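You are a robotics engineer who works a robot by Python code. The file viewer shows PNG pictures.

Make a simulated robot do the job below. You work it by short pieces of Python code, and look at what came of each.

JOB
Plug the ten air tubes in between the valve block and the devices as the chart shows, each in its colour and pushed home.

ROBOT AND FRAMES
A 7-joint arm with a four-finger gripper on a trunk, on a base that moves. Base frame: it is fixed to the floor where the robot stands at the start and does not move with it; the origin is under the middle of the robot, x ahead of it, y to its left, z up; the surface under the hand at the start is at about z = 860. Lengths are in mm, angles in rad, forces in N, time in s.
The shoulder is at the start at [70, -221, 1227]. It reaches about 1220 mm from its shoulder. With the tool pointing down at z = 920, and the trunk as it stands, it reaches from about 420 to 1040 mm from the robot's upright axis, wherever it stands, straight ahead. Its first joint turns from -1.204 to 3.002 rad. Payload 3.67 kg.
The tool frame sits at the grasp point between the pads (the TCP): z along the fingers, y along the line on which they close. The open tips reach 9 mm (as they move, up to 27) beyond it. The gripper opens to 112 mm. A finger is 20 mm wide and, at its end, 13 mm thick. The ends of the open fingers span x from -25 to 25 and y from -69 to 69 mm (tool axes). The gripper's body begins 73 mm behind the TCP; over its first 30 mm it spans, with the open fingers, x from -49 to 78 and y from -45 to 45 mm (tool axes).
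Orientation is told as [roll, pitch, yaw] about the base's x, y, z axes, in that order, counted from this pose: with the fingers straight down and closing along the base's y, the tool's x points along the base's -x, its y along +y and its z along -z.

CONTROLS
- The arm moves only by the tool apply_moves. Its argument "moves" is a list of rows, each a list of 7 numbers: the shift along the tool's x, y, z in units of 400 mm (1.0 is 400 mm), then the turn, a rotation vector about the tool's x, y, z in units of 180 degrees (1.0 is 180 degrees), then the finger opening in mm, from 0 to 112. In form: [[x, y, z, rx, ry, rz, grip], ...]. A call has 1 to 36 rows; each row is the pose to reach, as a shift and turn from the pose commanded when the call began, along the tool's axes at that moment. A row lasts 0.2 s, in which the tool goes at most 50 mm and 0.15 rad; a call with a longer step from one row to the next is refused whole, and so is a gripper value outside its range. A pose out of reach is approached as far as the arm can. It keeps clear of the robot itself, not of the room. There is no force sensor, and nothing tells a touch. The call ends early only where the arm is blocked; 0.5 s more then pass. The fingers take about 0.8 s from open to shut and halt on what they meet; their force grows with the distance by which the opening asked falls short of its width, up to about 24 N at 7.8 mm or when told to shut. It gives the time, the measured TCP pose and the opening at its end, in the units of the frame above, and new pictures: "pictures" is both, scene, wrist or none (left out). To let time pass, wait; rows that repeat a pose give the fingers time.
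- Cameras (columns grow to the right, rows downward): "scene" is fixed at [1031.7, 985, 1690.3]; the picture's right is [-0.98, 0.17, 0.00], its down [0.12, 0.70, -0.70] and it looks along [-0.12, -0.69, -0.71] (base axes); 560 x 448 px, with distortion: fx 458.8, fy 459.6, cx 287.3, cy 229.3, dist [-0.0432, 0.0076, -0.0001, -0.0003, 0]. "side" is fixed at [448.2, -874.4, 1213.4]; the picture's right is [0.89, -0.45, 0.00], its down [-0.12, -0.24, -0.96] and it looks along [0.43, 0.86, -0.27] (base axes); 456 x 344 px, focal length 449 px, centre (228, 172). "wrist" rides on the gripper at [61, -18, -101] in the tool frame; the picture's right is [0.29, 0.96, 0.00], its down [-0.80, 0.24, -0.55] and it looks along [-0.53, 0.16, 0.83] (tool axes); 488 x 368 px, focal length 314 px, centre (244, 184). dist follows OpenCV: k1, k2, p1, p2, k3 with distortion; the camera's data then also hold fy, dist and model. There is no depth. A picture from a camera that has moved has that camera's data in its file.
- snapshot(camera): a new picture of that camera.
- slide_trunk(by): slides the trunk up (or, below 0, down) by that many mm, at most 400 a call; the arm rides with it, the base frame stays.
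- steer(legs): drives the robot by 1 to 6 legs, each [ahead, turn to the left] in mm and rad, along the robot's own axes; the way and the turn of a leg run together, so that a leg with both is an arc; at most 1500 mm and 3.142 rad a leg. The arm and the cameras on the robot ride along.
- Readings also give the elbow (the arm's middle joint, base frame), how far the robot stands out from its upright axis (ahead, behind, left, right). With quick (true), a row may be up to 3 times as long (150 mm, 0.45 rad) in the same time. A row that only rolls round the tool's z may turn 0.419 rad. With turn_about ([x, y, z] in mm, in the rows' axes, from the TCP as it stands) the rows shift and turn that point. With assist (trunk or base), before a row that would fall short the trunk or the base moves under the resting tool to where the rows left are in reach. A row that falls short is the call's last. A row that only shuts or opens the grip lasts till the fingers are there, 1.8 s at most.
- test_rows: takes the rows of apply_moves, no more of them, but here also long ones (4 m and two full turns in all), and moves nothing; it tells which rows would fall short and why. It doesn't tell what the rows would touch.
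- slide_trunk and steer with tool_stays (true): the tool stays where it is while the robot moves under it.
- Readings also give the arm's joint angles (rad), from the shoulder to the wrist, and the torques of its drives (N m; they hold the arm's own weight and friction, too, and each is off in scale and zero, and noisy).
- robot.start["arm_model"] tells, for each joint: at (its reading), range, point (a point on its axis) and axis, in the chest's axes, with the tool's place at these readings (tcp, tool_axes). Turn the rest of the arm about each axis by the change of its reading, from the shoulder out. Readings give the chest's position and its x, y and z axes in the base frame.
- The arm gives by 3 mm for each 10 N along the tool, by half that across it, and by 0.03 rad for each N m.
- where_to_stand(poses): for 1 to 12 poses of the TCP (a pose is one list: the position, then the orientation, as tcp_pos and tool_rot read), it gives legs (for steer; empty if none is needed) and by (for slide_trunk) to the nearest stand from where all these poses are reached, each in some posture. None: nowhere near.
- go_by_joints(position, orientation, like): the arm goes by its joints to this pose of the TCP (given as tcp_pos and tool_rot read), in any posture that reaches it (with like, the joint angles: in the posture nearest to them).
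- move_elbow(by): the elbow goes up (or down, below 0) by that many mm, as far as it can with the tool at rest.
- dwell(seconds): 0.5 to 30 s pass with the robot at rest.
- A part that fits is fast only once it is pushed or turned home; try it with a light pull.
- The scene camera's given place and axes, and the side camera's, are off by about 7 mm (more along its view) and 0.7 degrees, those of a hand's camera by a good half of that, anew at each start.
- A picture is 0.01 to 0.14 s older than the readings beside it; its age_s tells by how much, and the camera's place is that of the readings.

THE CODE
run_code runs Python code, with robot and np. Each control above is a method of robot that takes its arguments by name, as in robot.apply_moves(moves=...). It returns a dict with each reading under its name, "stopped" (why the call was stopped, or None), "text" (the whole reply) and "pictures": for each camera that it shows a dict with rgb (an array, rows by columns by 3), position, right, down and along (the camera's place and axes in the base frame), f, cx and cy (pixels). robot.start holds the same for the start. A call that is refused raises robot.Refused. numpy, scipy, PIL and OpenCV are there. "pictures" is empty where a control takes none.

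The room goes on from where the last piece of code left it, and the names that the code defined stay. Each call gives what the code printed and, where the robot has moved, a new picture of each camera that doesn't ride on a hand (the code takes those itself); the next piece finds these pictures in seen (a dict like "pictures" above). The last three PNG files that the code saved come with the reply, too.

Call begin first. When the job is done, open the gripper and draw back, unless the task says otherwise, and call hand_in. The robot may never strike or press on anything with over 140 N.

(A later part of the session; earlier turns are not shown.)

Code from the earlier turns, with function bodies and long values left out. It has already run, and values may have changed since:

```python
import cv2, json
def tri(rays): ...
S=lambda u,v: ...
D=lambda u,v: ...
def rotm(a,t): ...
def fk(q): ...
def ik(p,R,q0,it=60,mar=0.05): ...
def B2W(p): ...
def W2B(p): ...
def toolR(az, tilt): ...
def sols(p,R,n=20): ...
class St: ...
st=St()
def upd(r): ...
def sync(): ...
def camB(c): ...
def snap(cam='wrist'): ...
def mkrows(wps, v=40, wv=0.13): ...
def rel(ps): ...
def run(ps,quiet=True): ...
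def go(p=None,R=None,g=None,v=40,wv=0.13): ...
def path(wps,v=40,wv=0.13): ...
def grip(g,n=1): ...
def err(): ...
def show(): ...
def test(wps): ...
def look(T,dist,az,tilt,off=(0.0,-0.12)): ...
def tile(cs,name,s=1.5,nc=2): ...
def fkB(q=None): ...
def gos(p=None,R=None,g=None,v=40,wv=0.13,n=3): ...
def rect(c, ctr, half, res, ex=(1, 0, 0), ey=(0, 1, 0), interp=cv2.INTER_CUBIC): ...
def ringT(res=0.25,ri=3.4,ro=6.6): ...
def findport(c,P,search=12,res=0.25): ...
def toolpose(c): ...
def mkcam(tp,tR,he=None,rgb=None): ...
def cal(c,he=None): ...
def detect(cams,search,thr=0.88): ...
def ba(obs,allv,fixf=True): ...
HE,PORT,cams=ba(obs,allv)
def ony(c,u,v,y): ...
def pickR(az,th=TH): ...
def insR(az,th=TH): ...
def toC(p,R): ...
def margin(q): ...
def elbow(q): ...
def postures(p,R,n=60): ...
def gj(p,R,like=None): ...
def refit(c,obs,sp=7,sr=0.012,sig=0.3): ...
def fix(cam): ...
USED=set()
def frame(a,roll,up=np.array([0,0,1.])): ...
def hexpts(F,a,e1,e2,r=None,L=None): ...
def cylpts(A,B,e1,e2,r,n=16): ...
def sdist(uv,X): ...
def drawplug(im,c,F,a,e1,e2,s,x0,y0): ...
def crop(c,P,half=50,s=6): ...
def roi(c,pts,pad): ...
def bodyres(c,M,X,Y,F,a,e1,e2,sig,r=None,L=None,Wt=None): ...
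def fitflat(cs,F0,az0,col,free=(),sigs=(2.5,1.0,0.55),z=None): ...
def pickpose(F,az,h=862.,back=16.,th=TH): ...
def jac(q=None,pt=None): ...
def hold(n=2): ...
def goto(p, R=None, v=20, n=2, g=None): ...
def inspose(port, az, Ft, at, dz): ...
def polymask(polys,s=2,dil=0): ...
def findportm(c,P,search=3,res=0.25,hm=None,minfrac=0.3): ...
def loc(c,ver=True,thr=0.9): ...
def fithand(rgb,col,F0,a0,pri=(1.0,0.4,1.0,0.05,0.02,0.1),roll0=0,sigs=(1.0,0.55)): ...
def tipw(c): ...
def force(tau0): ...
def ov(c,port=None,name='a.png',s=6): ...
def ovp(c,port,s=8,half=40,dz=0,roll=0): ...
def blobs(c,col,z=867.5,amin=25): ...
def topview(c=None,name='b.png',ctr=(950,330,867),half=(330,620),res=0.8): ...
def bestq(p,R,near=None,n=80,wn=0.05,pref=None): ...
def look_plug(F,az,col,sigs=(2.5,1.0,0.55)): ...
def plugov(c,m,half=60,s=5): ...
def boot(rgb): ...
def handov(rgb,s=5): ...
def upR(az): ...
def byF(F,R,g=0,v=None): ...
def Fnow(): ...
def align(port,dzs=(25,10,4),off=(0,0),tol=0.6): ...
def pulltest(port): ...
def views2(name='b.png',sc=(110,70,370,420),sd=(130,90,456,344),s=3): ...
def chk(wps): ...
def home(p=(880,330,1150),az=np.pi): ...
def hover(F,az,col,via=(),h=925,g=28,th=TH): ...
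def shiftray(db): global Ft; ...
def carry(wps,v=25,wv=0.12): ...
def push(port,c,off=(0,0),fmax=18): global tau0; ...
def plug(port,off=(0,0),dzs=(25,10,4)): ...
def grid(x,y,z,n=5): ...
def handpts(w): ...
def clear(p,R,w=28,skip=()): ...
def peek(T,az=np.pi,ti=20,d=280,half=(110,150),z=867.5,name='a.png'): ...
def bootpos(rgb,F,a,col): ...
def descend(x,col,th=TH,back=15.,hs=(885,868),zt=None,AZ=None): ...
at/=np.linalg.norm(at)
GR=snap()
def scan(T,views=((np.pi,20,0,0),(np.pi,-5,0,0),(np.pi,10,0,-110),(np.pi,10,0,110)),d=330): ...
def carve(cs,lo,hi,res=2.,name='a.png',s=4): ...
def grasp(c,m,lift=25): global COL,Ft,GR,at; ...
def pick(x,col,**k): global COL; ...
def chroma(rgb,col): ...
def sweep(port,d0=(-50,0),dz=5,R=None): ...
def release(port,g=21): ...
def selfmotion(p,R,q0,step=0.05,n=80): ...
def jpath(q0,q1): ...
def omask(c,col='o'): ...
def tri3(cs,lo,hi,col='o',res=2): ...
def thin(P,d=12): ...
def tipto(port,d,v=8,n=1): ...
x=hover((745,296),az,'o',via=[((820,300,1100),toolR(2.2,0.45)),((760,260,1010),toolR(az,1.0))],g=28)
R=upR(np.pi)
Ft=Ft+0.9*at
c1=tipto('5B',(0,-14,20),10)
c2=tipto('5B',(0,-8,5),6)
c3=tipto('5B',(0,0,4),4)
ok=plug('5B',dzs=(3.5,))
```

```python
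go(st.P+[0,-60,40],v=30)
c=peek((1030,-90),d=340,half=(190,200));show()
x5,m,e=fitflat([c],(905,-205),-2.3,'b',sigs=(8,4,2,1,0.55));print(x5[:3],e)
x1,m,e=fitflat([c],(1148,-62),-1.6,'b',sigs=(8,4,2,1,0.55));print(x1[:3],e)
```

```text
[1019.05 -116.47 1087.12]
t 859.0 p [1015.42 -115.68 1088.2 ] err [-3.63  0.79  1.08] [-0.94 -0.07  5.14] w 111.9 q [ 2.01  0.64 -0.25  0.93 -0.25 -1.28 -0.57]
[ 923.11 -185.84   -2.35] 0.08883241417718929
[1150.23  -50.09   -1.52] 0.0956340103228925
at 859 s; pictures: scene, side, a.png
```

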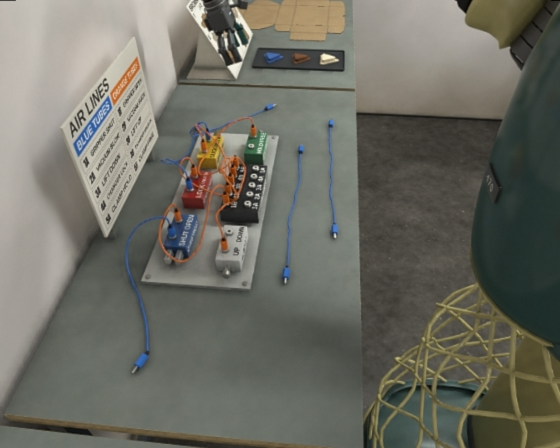

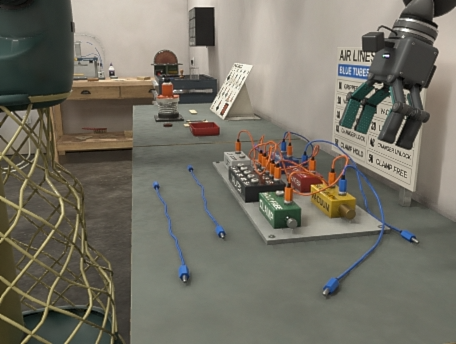

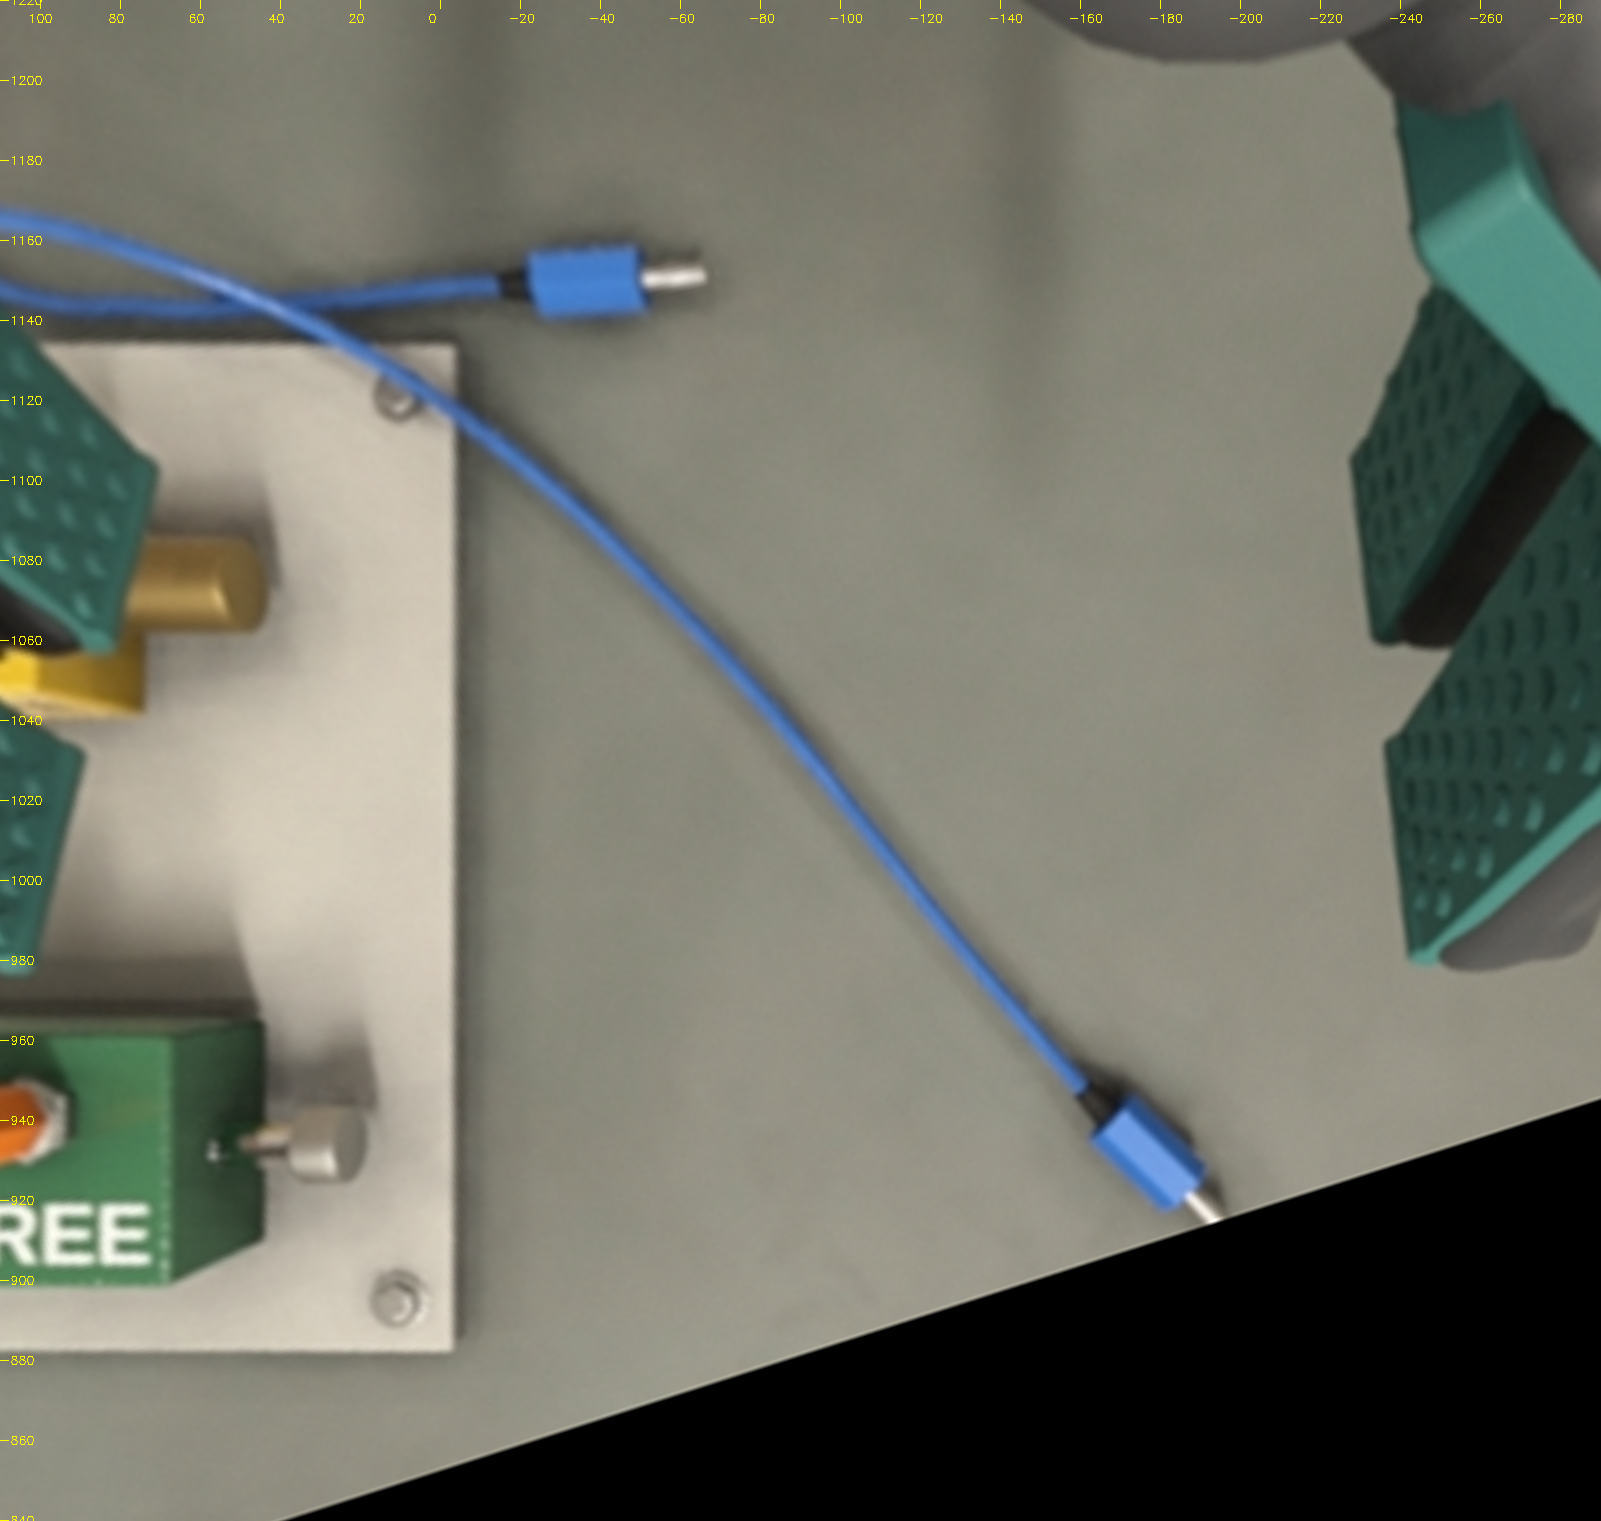

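```python
def armpts(q):
    pp,RR,pts,axs=fk(q);return st.cp+pts@st.cR.T, st.cp+st.cR@pp
def segd(a,b,p):
    t=np.clip((p-a)@(b-a)/((b-a)@(b-a)),0,1);return np.linalg.norm(a+t*(b-a)-p)
def armclear(q):
    pts,tcp=armpts(q);e=elbow(q);w=pts[5]
    d={k:round(min(segd(e,w,PORT[k]+[0,0,37]),segd(w,w+(tcp-w)*0.6,PORT[k]+[0,0,37]))) for k in USED}
    return w.round(),sorted(d.items(),key=lambda t:t[1])[:3]
print(armpts(st.q)[0].round())
for nm,xx in(('T5',x5),('T1',x1)):
    p,R_=pickpose(xx[:2],xx[2],862.5,15)
    print(nm,clear(p,R_,28))
    for q in postures(p,R_)[:4]: print('  ',q.round(2),'margin %.2f'%margin(q).min(),elbow(q).round(),armclear(q))
```

```text
[[ 369.  546. 1386.]
 [ 370.  461. 1386.]
 [ 484.  368. 1439.]
 [ 759.  145. 1528.]
 [ 876.   52. 1474.]
 [1091. -116. 1295.]
 [1072. -116. 1244.]]
T5 [('vacn', 43.3), ('plate', 45.7), ('vac', 57.8)]
   [ 1.46  0.56 -0.03  0.74 -1.11 -1.4  -0.74] margin 0.60 [ 806.  188. 1301.] (array([1090.,  -16.,  970.]), [('BLOW', 108), ('FREE', 125), ('SUCK', 156)])
   [1.45 0.62 0.16 0.74 1.85 1.47 2.43] margin 0.53 [ 790.  164. 1301.] (array([1090.,  -16.,  970.]), [('BLOW', 110), ('FREE', 124), ('SUCK', 160)])
   [ 1.45  0.65  0.24  0.74 -1.37 -1.5  -0.71] margin 0.50 [ 783.  154. 1299.] (array([1090.,  -16.,  970.]), [('BLOW', 111), ('FREE', 124), ('SUCK', 161)])
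   [ 1.46  0.52 -0.11  0.74 -1.02 -1.37 -0.76] margin 0.63 [ 813.  200. 1299.] (array([1090.,  -16.,  970.]), [('BLOW', 107), ('FREE', 125), ('SUCK', 155)])
T1 [('vac', 1.0), ('plate', 3.2), ('BLOW', 11.0)]
   [ 1.56  0.46  0.23  0.98 -1.9  -1.19 -0.65] margin 0.82 [ 840.  241. 1344.] (array([1139.,  187.,  970.]), [('SUCK', 62), ('BLOW', 66), ('UNLOCK', 97)])
   [ 1.56  0.47  0.24  0.98 -1.91 -1.19 -0.66] margin 0.81 [ 839.  237. 1343.] (array([1139.,  187.,  970.]), [('SUCK', 62), ('BLOW', 66), ('UNLOCK', 97)])
   [1.55 0.5  0.31 0.98 1.17 1.23 2.47] margin 0.53 [ 832.  225. 1339.] (array([1139.,  187.,  970.]), [('SUCK', 62), ('BLOW', 66), ('UNLOCK', 97)])
   [1.54 0.51 0.35 0.98 1.14 1.24 2.46] margin 0.54 [ 829.  219. 1337.] (array([1139.,  187.,  970.]), [('SUCK', 62), ('BLOW', 66), ('UNLOCK', 98)])
at 859 s; pictures: none, as the robot has not moved
```

```python
def tgp(x,AZ,th,back=15,h=862.5):
    Fg=x[:2]-20*np.array([np.cos(x[2]),np.sin(x[2])])+20*np.array([np.cos(AZ),np.sin(AZ)])
    return pickpose(Fg,AZ,h,back,th)
for thd in(20,25,30):
    for AZ in(-1.52,-1.6,-1.65,-1.7):
        p,R_=tgp(x1,AZ,np.radians(thd));q=bestq(p,R_,n=25)
        print(thd,AZ,clear(p,R_,28),armclear(q))
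```

```text
20 -1.52 [('vac', 0.5), ('plate', 3.2), ('BLOW', 10.6)] (array([1138.,  187.,  970.]), [('SUCK', 61), ('BLOW', 66), ('UNLOCK', 94)])
20 -1.6 [('plate', 3.1), ('vac', 11.3), ('BLOW', 21.1)] (array([1156.,  187.,  970.]), [('SUCK', 76), ('BLOW', 76), ('UNLOCK', 99)])
20 -1.65 [('plate', 3.1), ('vac', 16.2), ('chart', 20.5)] (array([1166.,  187.,  970.]), [('BLOW', 83), ('SUCK', 85), ('UNLOCK', 103)])
20 -1.7 [('plate', 2.0), ('chart', 9.9), ('vac', 21.0)] (array([1177.,  186.,  970.]), [('BLOW', 89), ('SUCK', 94), ('UNLOCK', 101)])
25 -1.52 [('vac', 1.9), ('plate', 5.9), ('BLOW', 10.6)] (array([1139.,  177.,  989.]), [('BLOW', 64), ('SUCK', 65), ('UNLOCK', 113)])
25 -1.6 [('plate', 5.6), ('vac', 11.3), ('BLOW', 21.1)] (array([1155.,  177.,  989.]), [('BLOW', 74), ('SUCK', 78), ('UNLOCK', 120)])
25 -1.65 [('plate', 5.0), ('vac', 16.2), ('chart', 21.5)] (array([1166.,  177.,  989.]), [('BLOW', 81), ('SUCK', 87), ('UNLOCK', 121)])
25 -1.7 [('plate', 4.2), ('chart', 11.0), ('vac', 21.0)] (array([1176.,  176.,  989.]), [('BLOW', 87), ('SUCK', 95), ('UNLOCK', 127)])
30 -1.52 [('vac', 3.4), ('plate', 8.5), ('BLOW', 10.6)] (array([1139.,  165., 1007.]), [('BLOW', 65), ('SUCK', 73), ('UNLOCK', 130)])
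30 -1.6 [('plate', 8.1), ('vac', 11.3), ('BLOW', 21.2)] (array([1155.,  165., 1007.]), [('BLOW', 75), ('SUCK', 85), ('UNLOCK', 131)])
30 -1.65 [('plate', 7.1), ('vac', 16.2), ('chart', 22.3)] (array([1165.,  165., 1007.]), [('BLOW', 81), ('SUCK', 92), ('UNLOCK', 139)])
30 -1.7 [('plate', 6.4), ('chart', 12.7), ('vac', 21.0)] (array([1174.,  164., 1007.]), [('BLOW', 87), ('SUCK', 99), ('UNLOCK', 141)])
at 859 s; pictures: none, as the robot has not moved
```

```python
go((950,60,1130),g=112,v=35)
ims=[]
for az_,ti,T in[(np.pi,-25,(985,230,945)),(2.2,-30,(985,230,945))]:
    p,R_=look(T,260,az_,ti);print(p,chk([(p,R_,112)]))
    if p[2]>1040: gos(p,R_,g=112);c=cal(snap());ims.append(c['rgb'])
tile(ims,'w.png',2,2)
```

```text
[ 883.38  213.99 1042.36] True
[ 907.49  309.29 1033.13] True
at 864 s; pictures: scene, side, w.png
```

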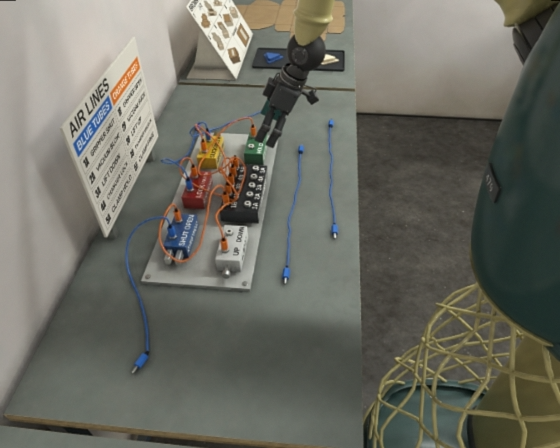

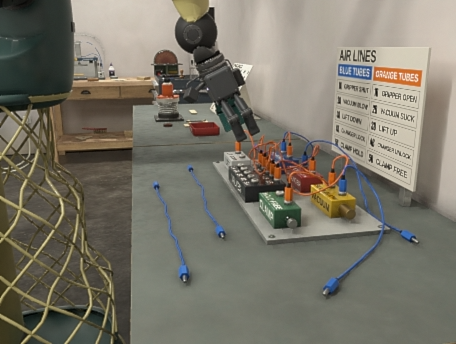

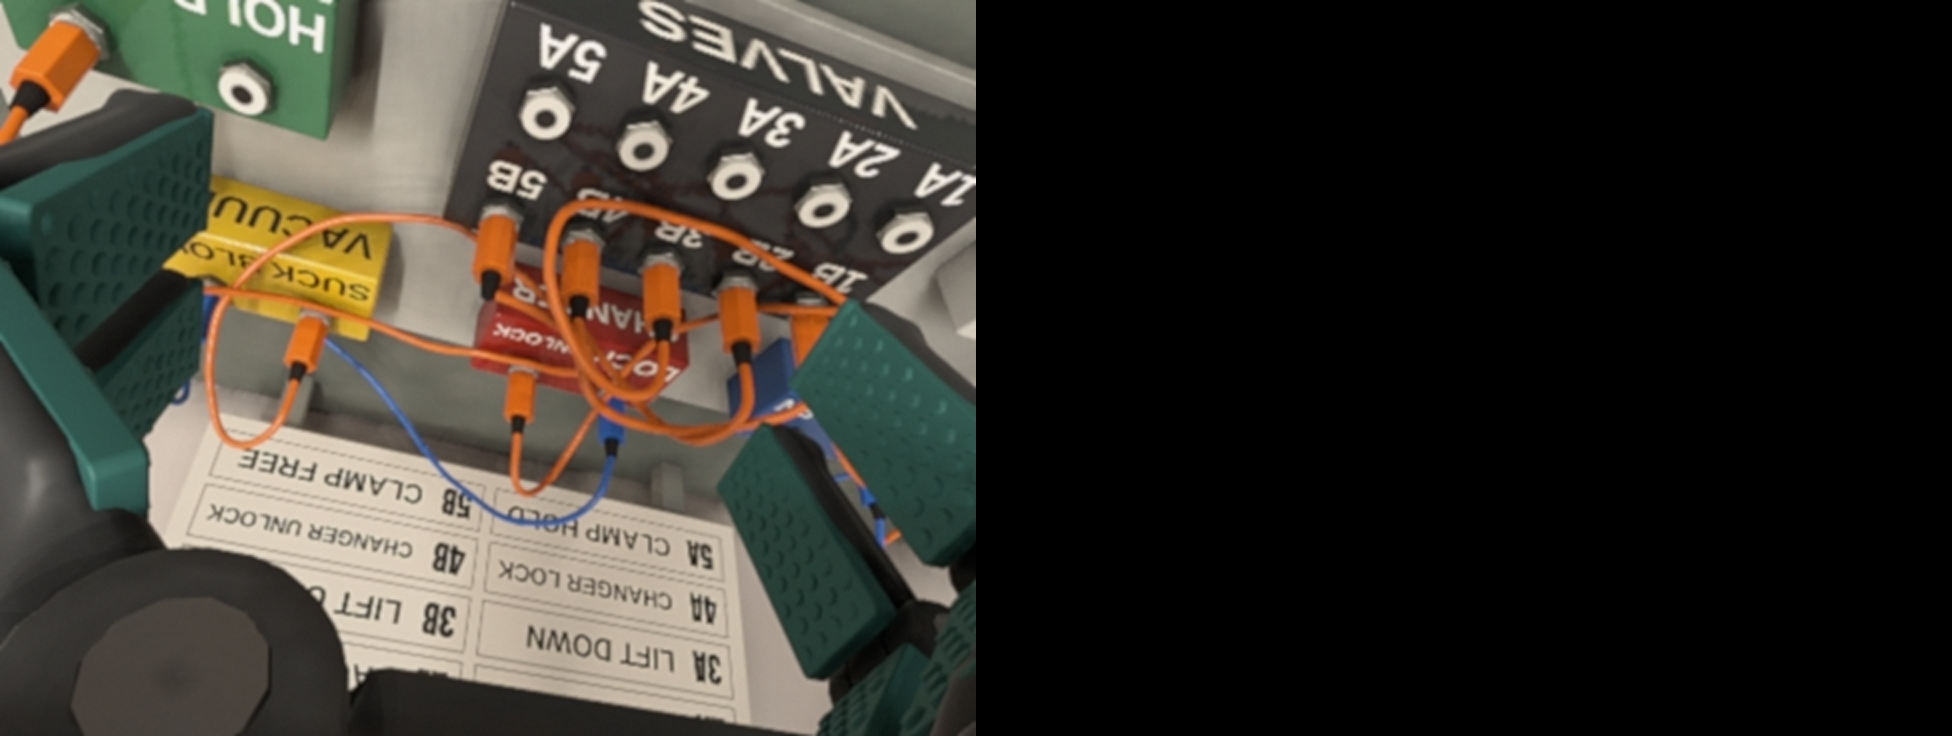

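```python
go(st.P+[0,0,80],g=28,v=30)
az=x5[2]
x=hover(x5[:2],az,'b',via=[((920,0,1130),toolR(3.5,0.1)),((930,-160,1040),toolR(az,0.9))],g=28)
print(armclear(st.q));views2()
```

```text
t 870.9 p [ 941.82 -162.34  954.3 ] err [-1.94  2.48 -2.57] [ 0.99 -1.46 -2.3 ] w 28.4 q [ 1.57  0.4  -0.43  0.9  -0.76 -1.25 -0.82]
  elbow [ 843.19  246.65 1353.75]
  hover fit [ 922.73 -185.28   -2.37] e 0.17
(array([1088.,  -14., 1031.]), [('BLOW', 136), ('FREE', 167), ('SUCK', 179)])
at 871 s; pictures: scene, side, w.png, b.png
```

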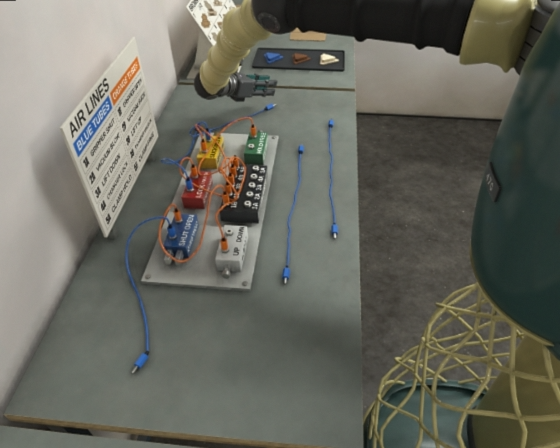

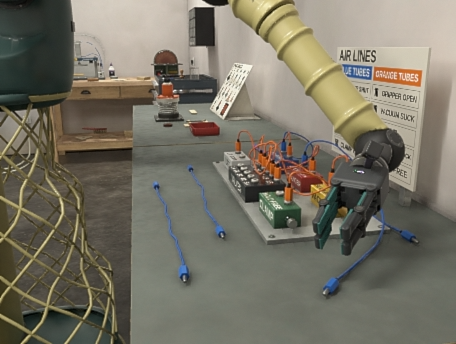

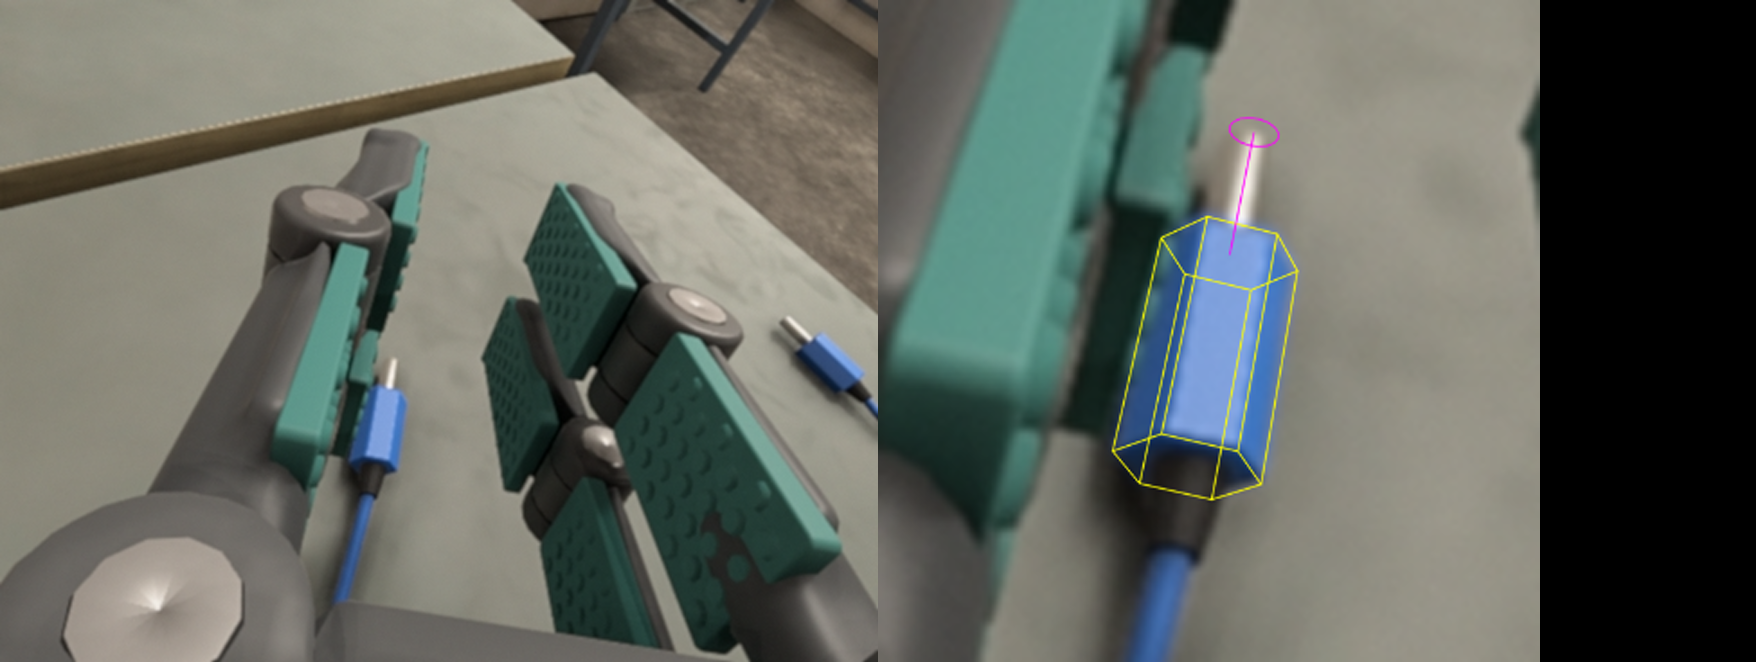

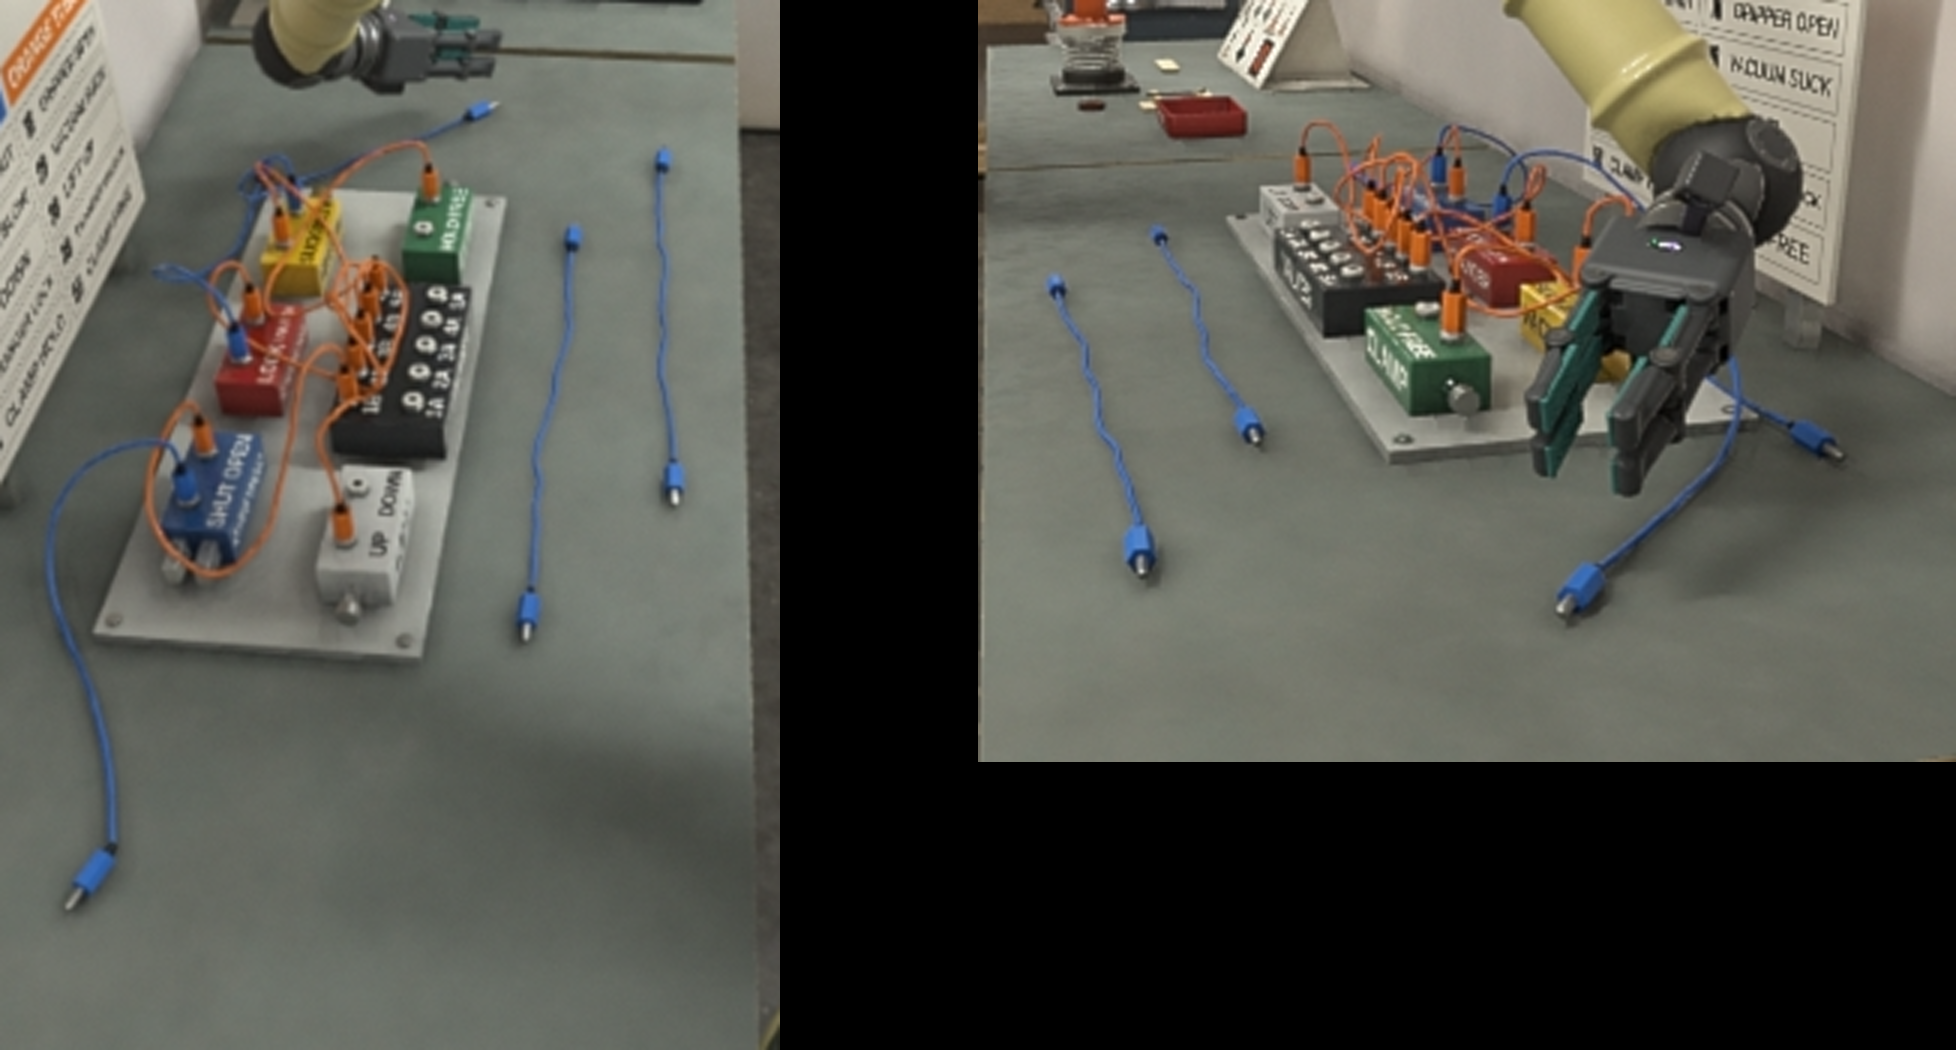

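```python
ok=pick(x,'b');print(ok)
R=upR(np.pi)
if ok:
    wps=[byF((945,-145,1000),toolR(3.8,0.8)),byF((960,-30,1170),toolR(3.4,0.1)),byF((985,130,1220),R),byF((990,290,1160),R),byF((925,333,1060),R)]
    print(carry(wps,v=22))
```

```text
clearance [('vacn', 46.1), ('plate', 46.5), ('vac', 62.2)]
  h 885 [ 922.99 -185.85   -2.35] e 0.15 in tool [-38.55   0.19  44.83]
  h 868 [ 923.06 -185.47   -2.35] e 0.14 in tool [-20.24   0.45  37.66]
  low K 863.0/862.8 [ 923.34 -184.94   -2.35] e 0.14 in tool [-15.19   0.8   37.97] dt [-0.06  0.04]
  low K 862.5/862.5 [ 923.14 -186.45   -2.35] e 0.13 in tool [-15.17  -0.59  37.11] dt [ 0.08 -0.1 ]
  Ft [-15.17   0.    37.11] [ 0.34 -0.01  0.94] width 15.9 boot before/after [25.8 36. ] [25.9 36.1]
True
t 886.1 p [ 895.64  333.22 1090.4 ] err [-2.53  0.22  0.61] [ 0.   -1.57  1.8 ] w 15.9 q [ 2.5   0.24 -0.18  2.3  -0.14  0.17 -0.17]
  elbow [ 701.66  331.19 1765.  ]
  loc DOWN(0.1,0.1|1.0) 3A(0.2,0.1|0.5) 2A(0.1,-0.0|1.0) 1A(0.1,-0.0|1.0) corr [-0.03  0.03 -0.09] res 0.16
True
at 886 s; pictures: scene, side, a.png, w.png, b.png
```

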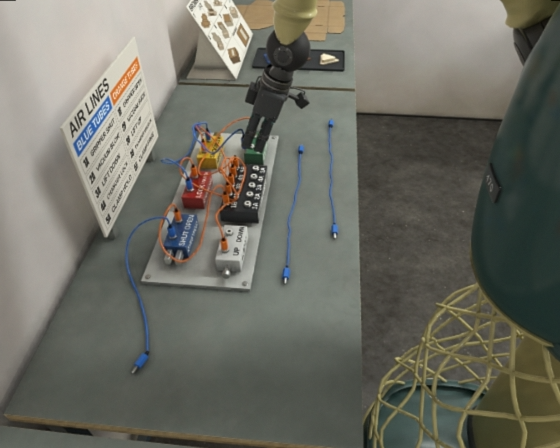

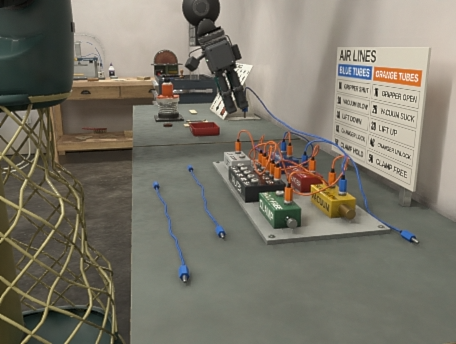

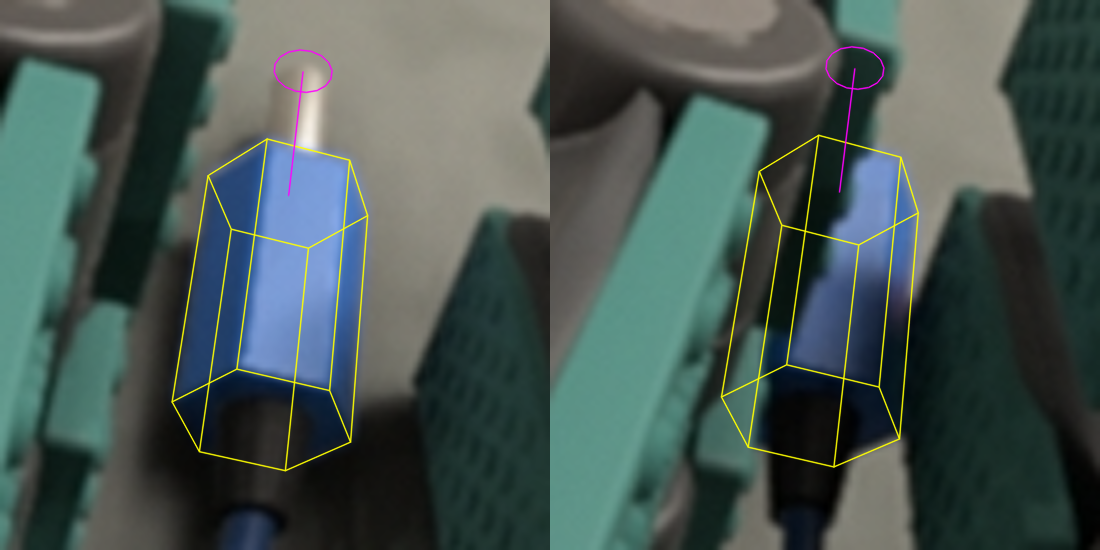

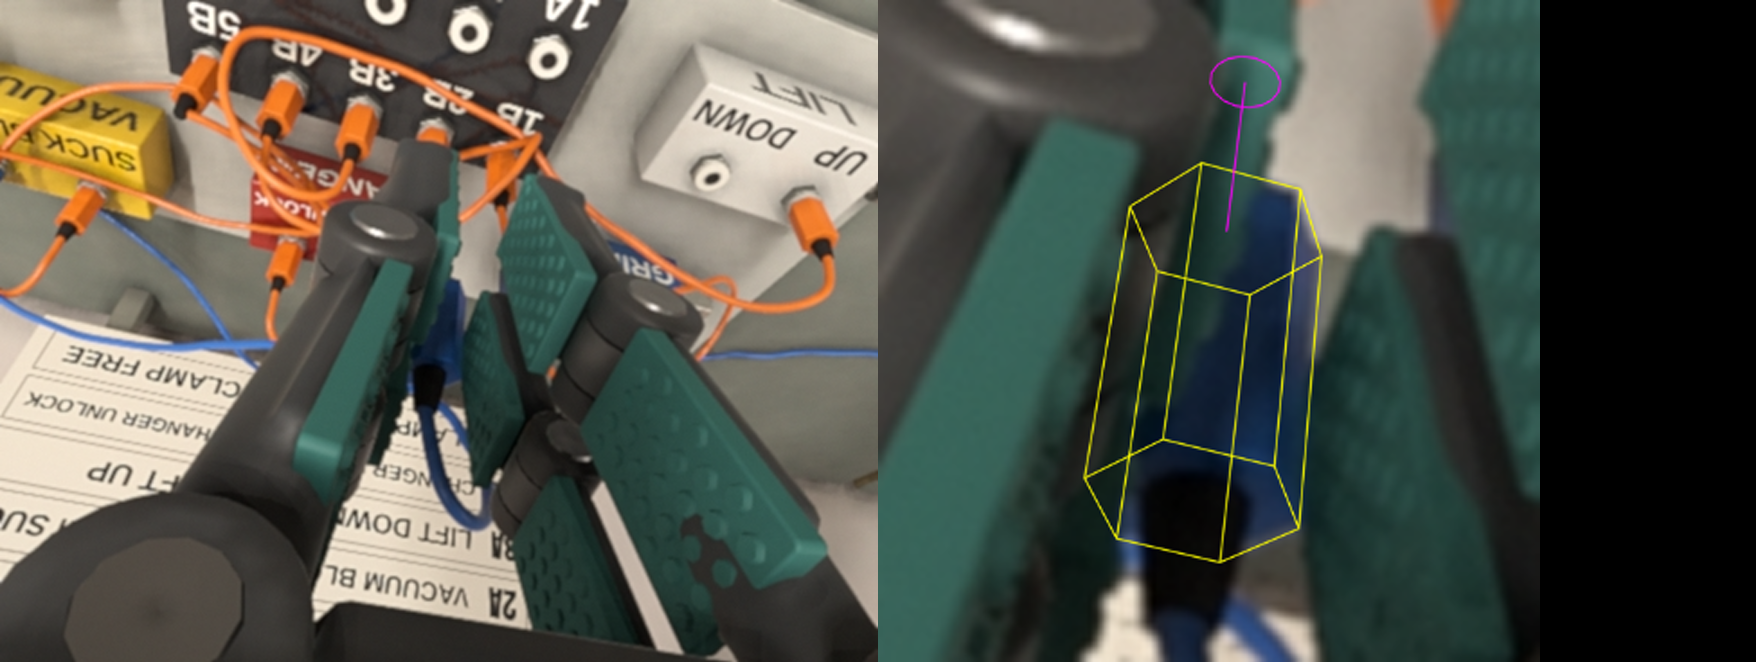

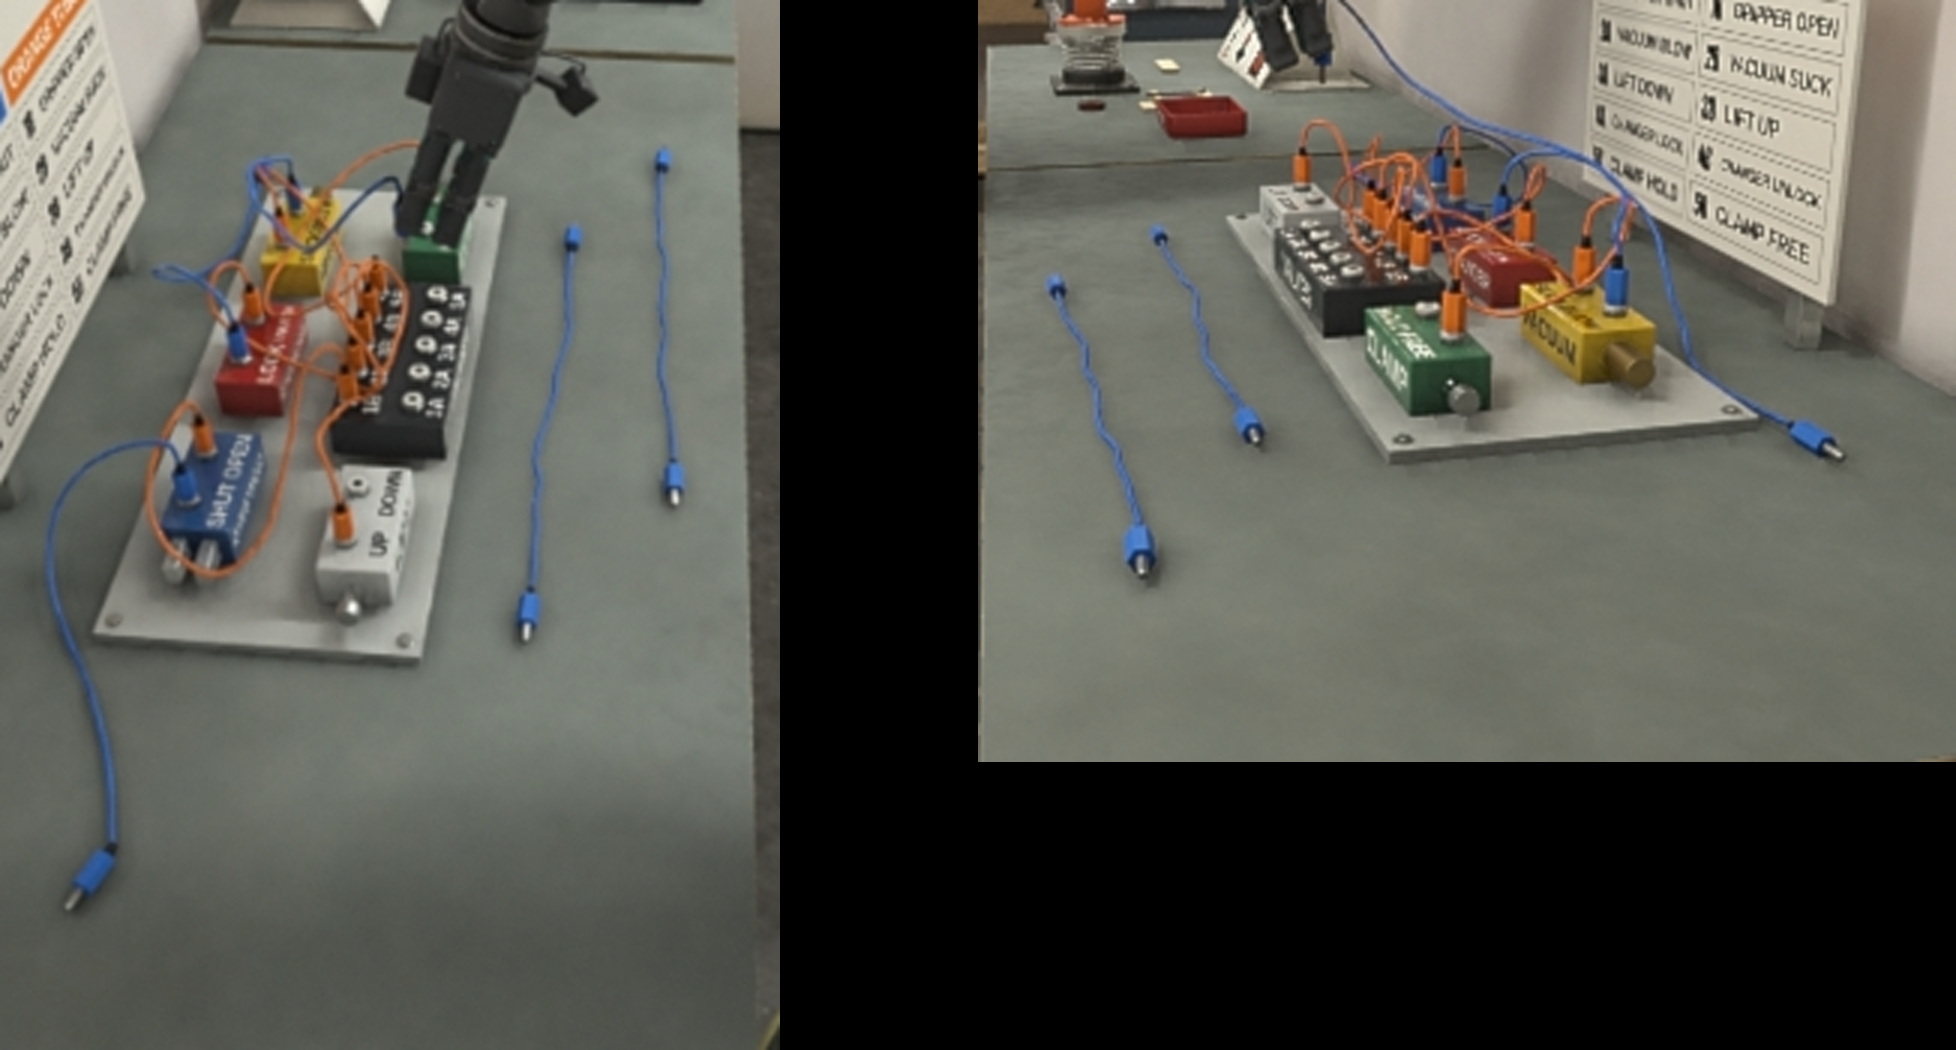

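```python
GR['w']=st.w
def approach(port,d=(-14,0)):
    tipto(port,(d[0],d[1],60),14);c1=tipto(port,(d[0],d[1],20),10);c2=tipto(port,(d[0]*0.7,d[1]*0.7,5),6);c3=tipto(port,(0,0,4),4)
    print('boot',bootpos(c3['rgb'],Ft,at,COL),GR['boot'])
    tile([c1,c2,c3,cv2.resize(ov(c3,port,None,4),(368,368))],'w.png',1.5,2);views2(sc=(170,120,300,250),sd=(205,110,345,240),s=6)
approach('2A')
```

```text
boot [26.2 36.1] [25.9 36.1]
at 891 s; pictures: scene, side, w.png, b.png
```

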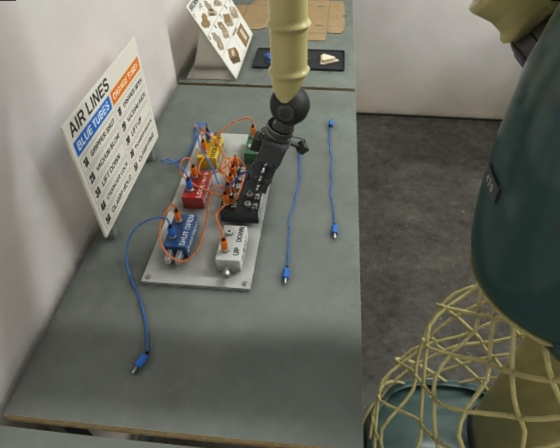

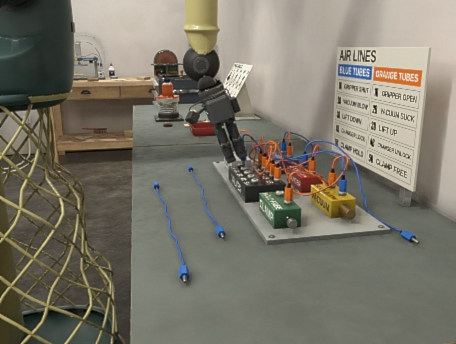

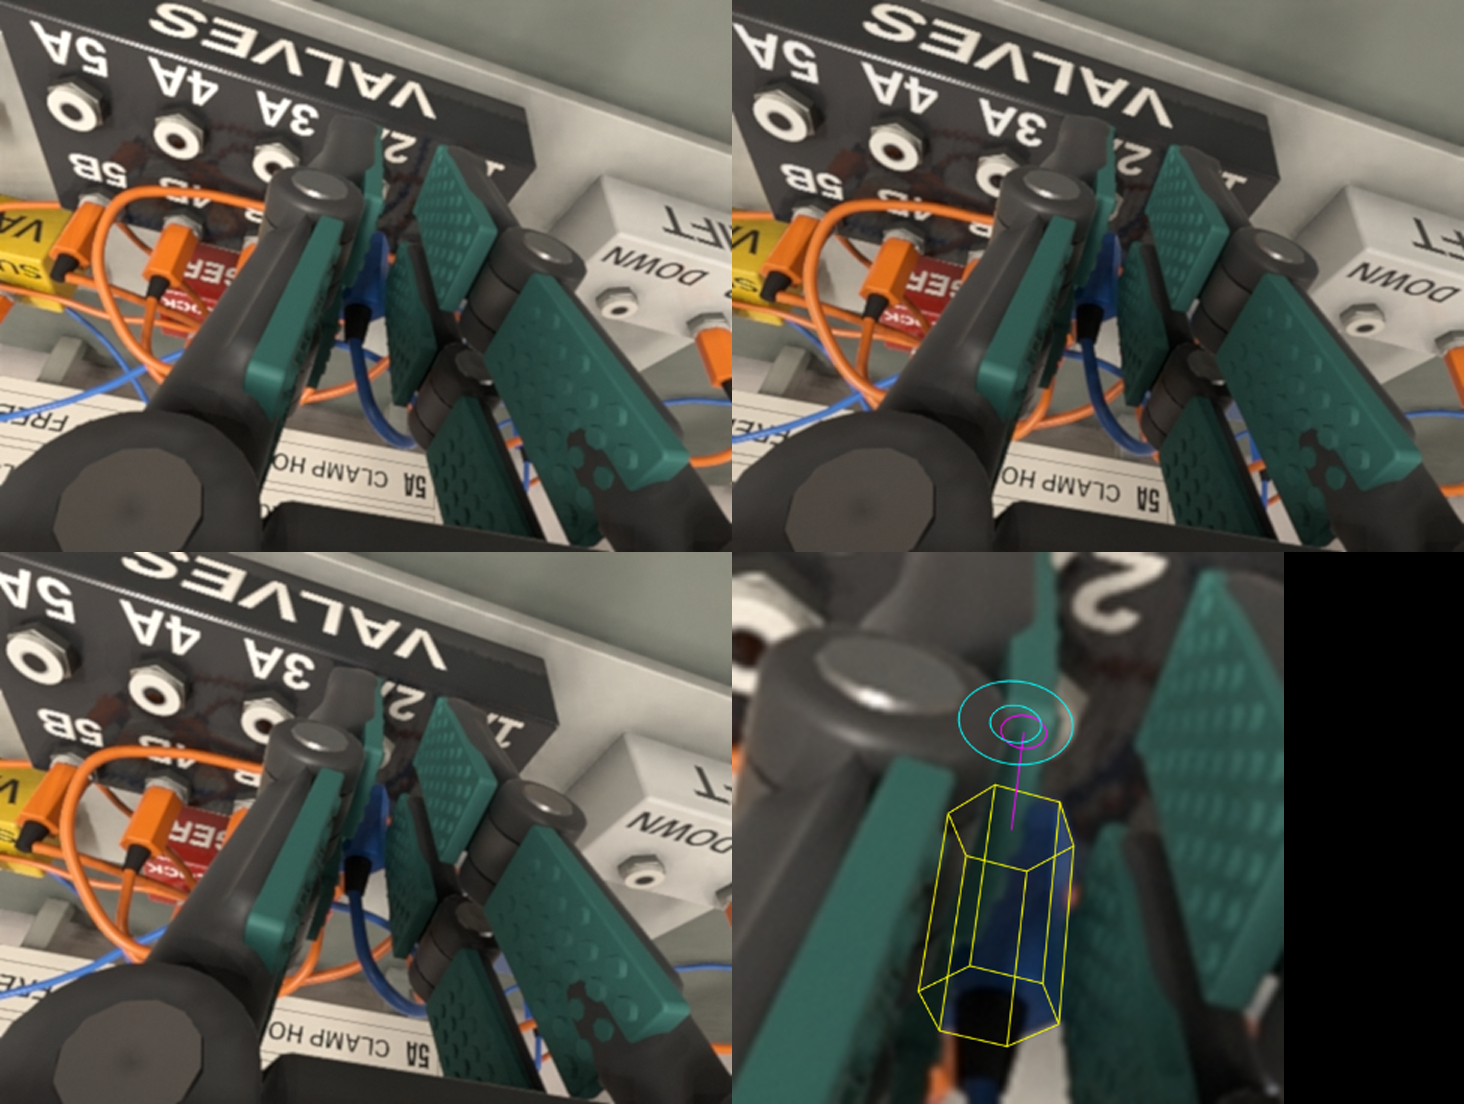

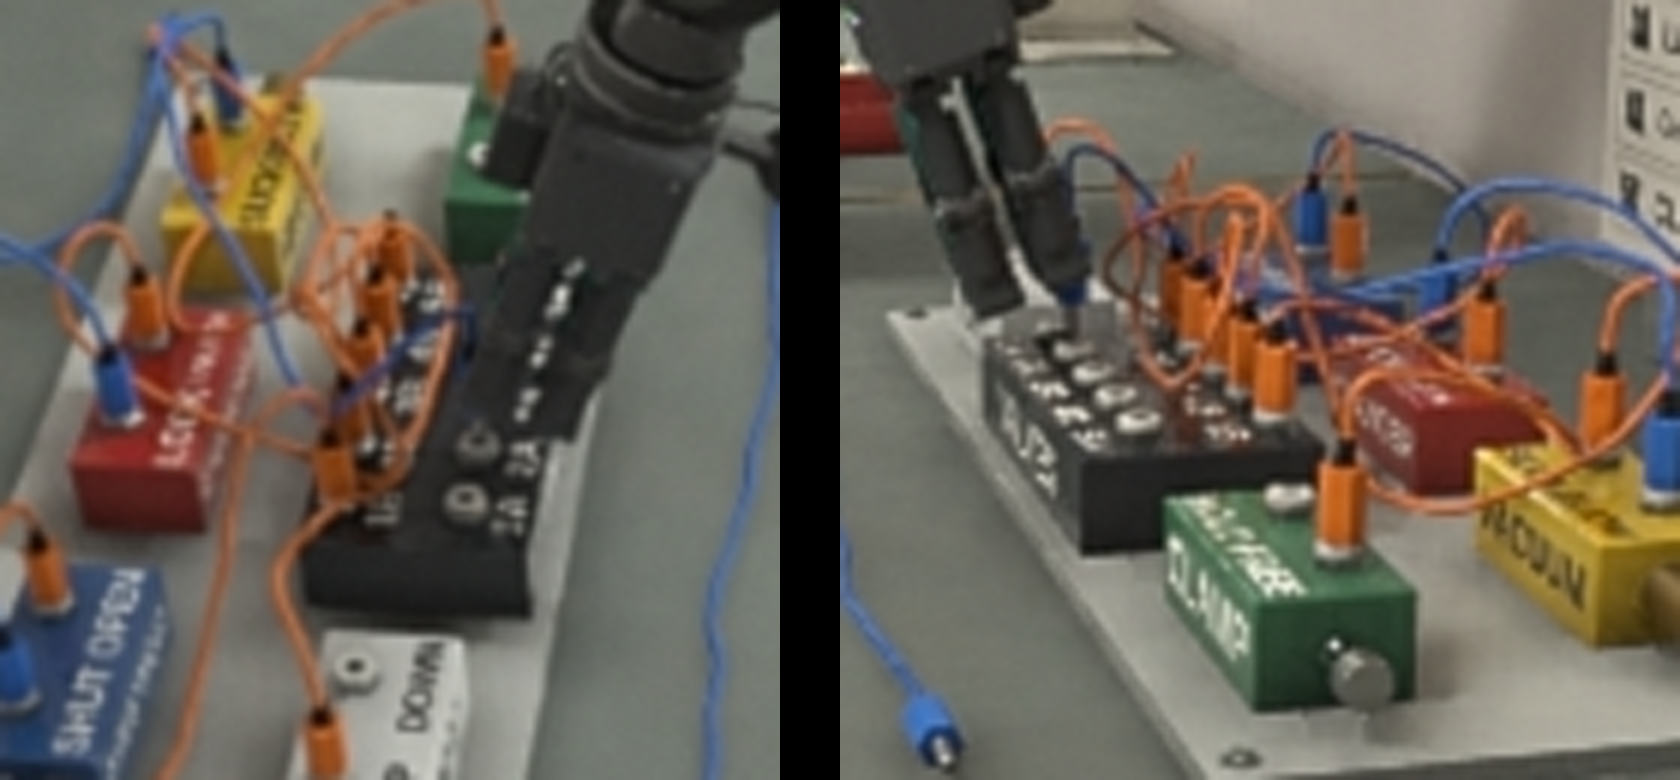

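```python
ok=plug('2A',dzs=(3.5,));print(ok)
if ok: go(st.P+[-20,0,40],v=15);go(st.P+[-10,0,80],v=25)
views2()
```

```text
aligned [-0.28 -0.25  3.99] ports seen 4 axis [ 0.  0. -1.]
  push 1.7:-2 -0.5:-1 -2.1:-0 -2.5:3 -5.3:1 -6.2:2 -8.6:3 -10.4:2 -11.3:5 -11.9:8 -12.7:9 -14.9:9 -16.4:9 -16.7:14 end [  0.77   0.14 -16.73] [-0.14 -3.13 13.55]
  pull -16.8:4 -16.9:0 -16.8:-3 -16.7:-4 -16.7:-7 end [  0.18   0.08 -16.71] HOLDS
True
at 909 s; pictures: scene, side, a.png, b.png
```

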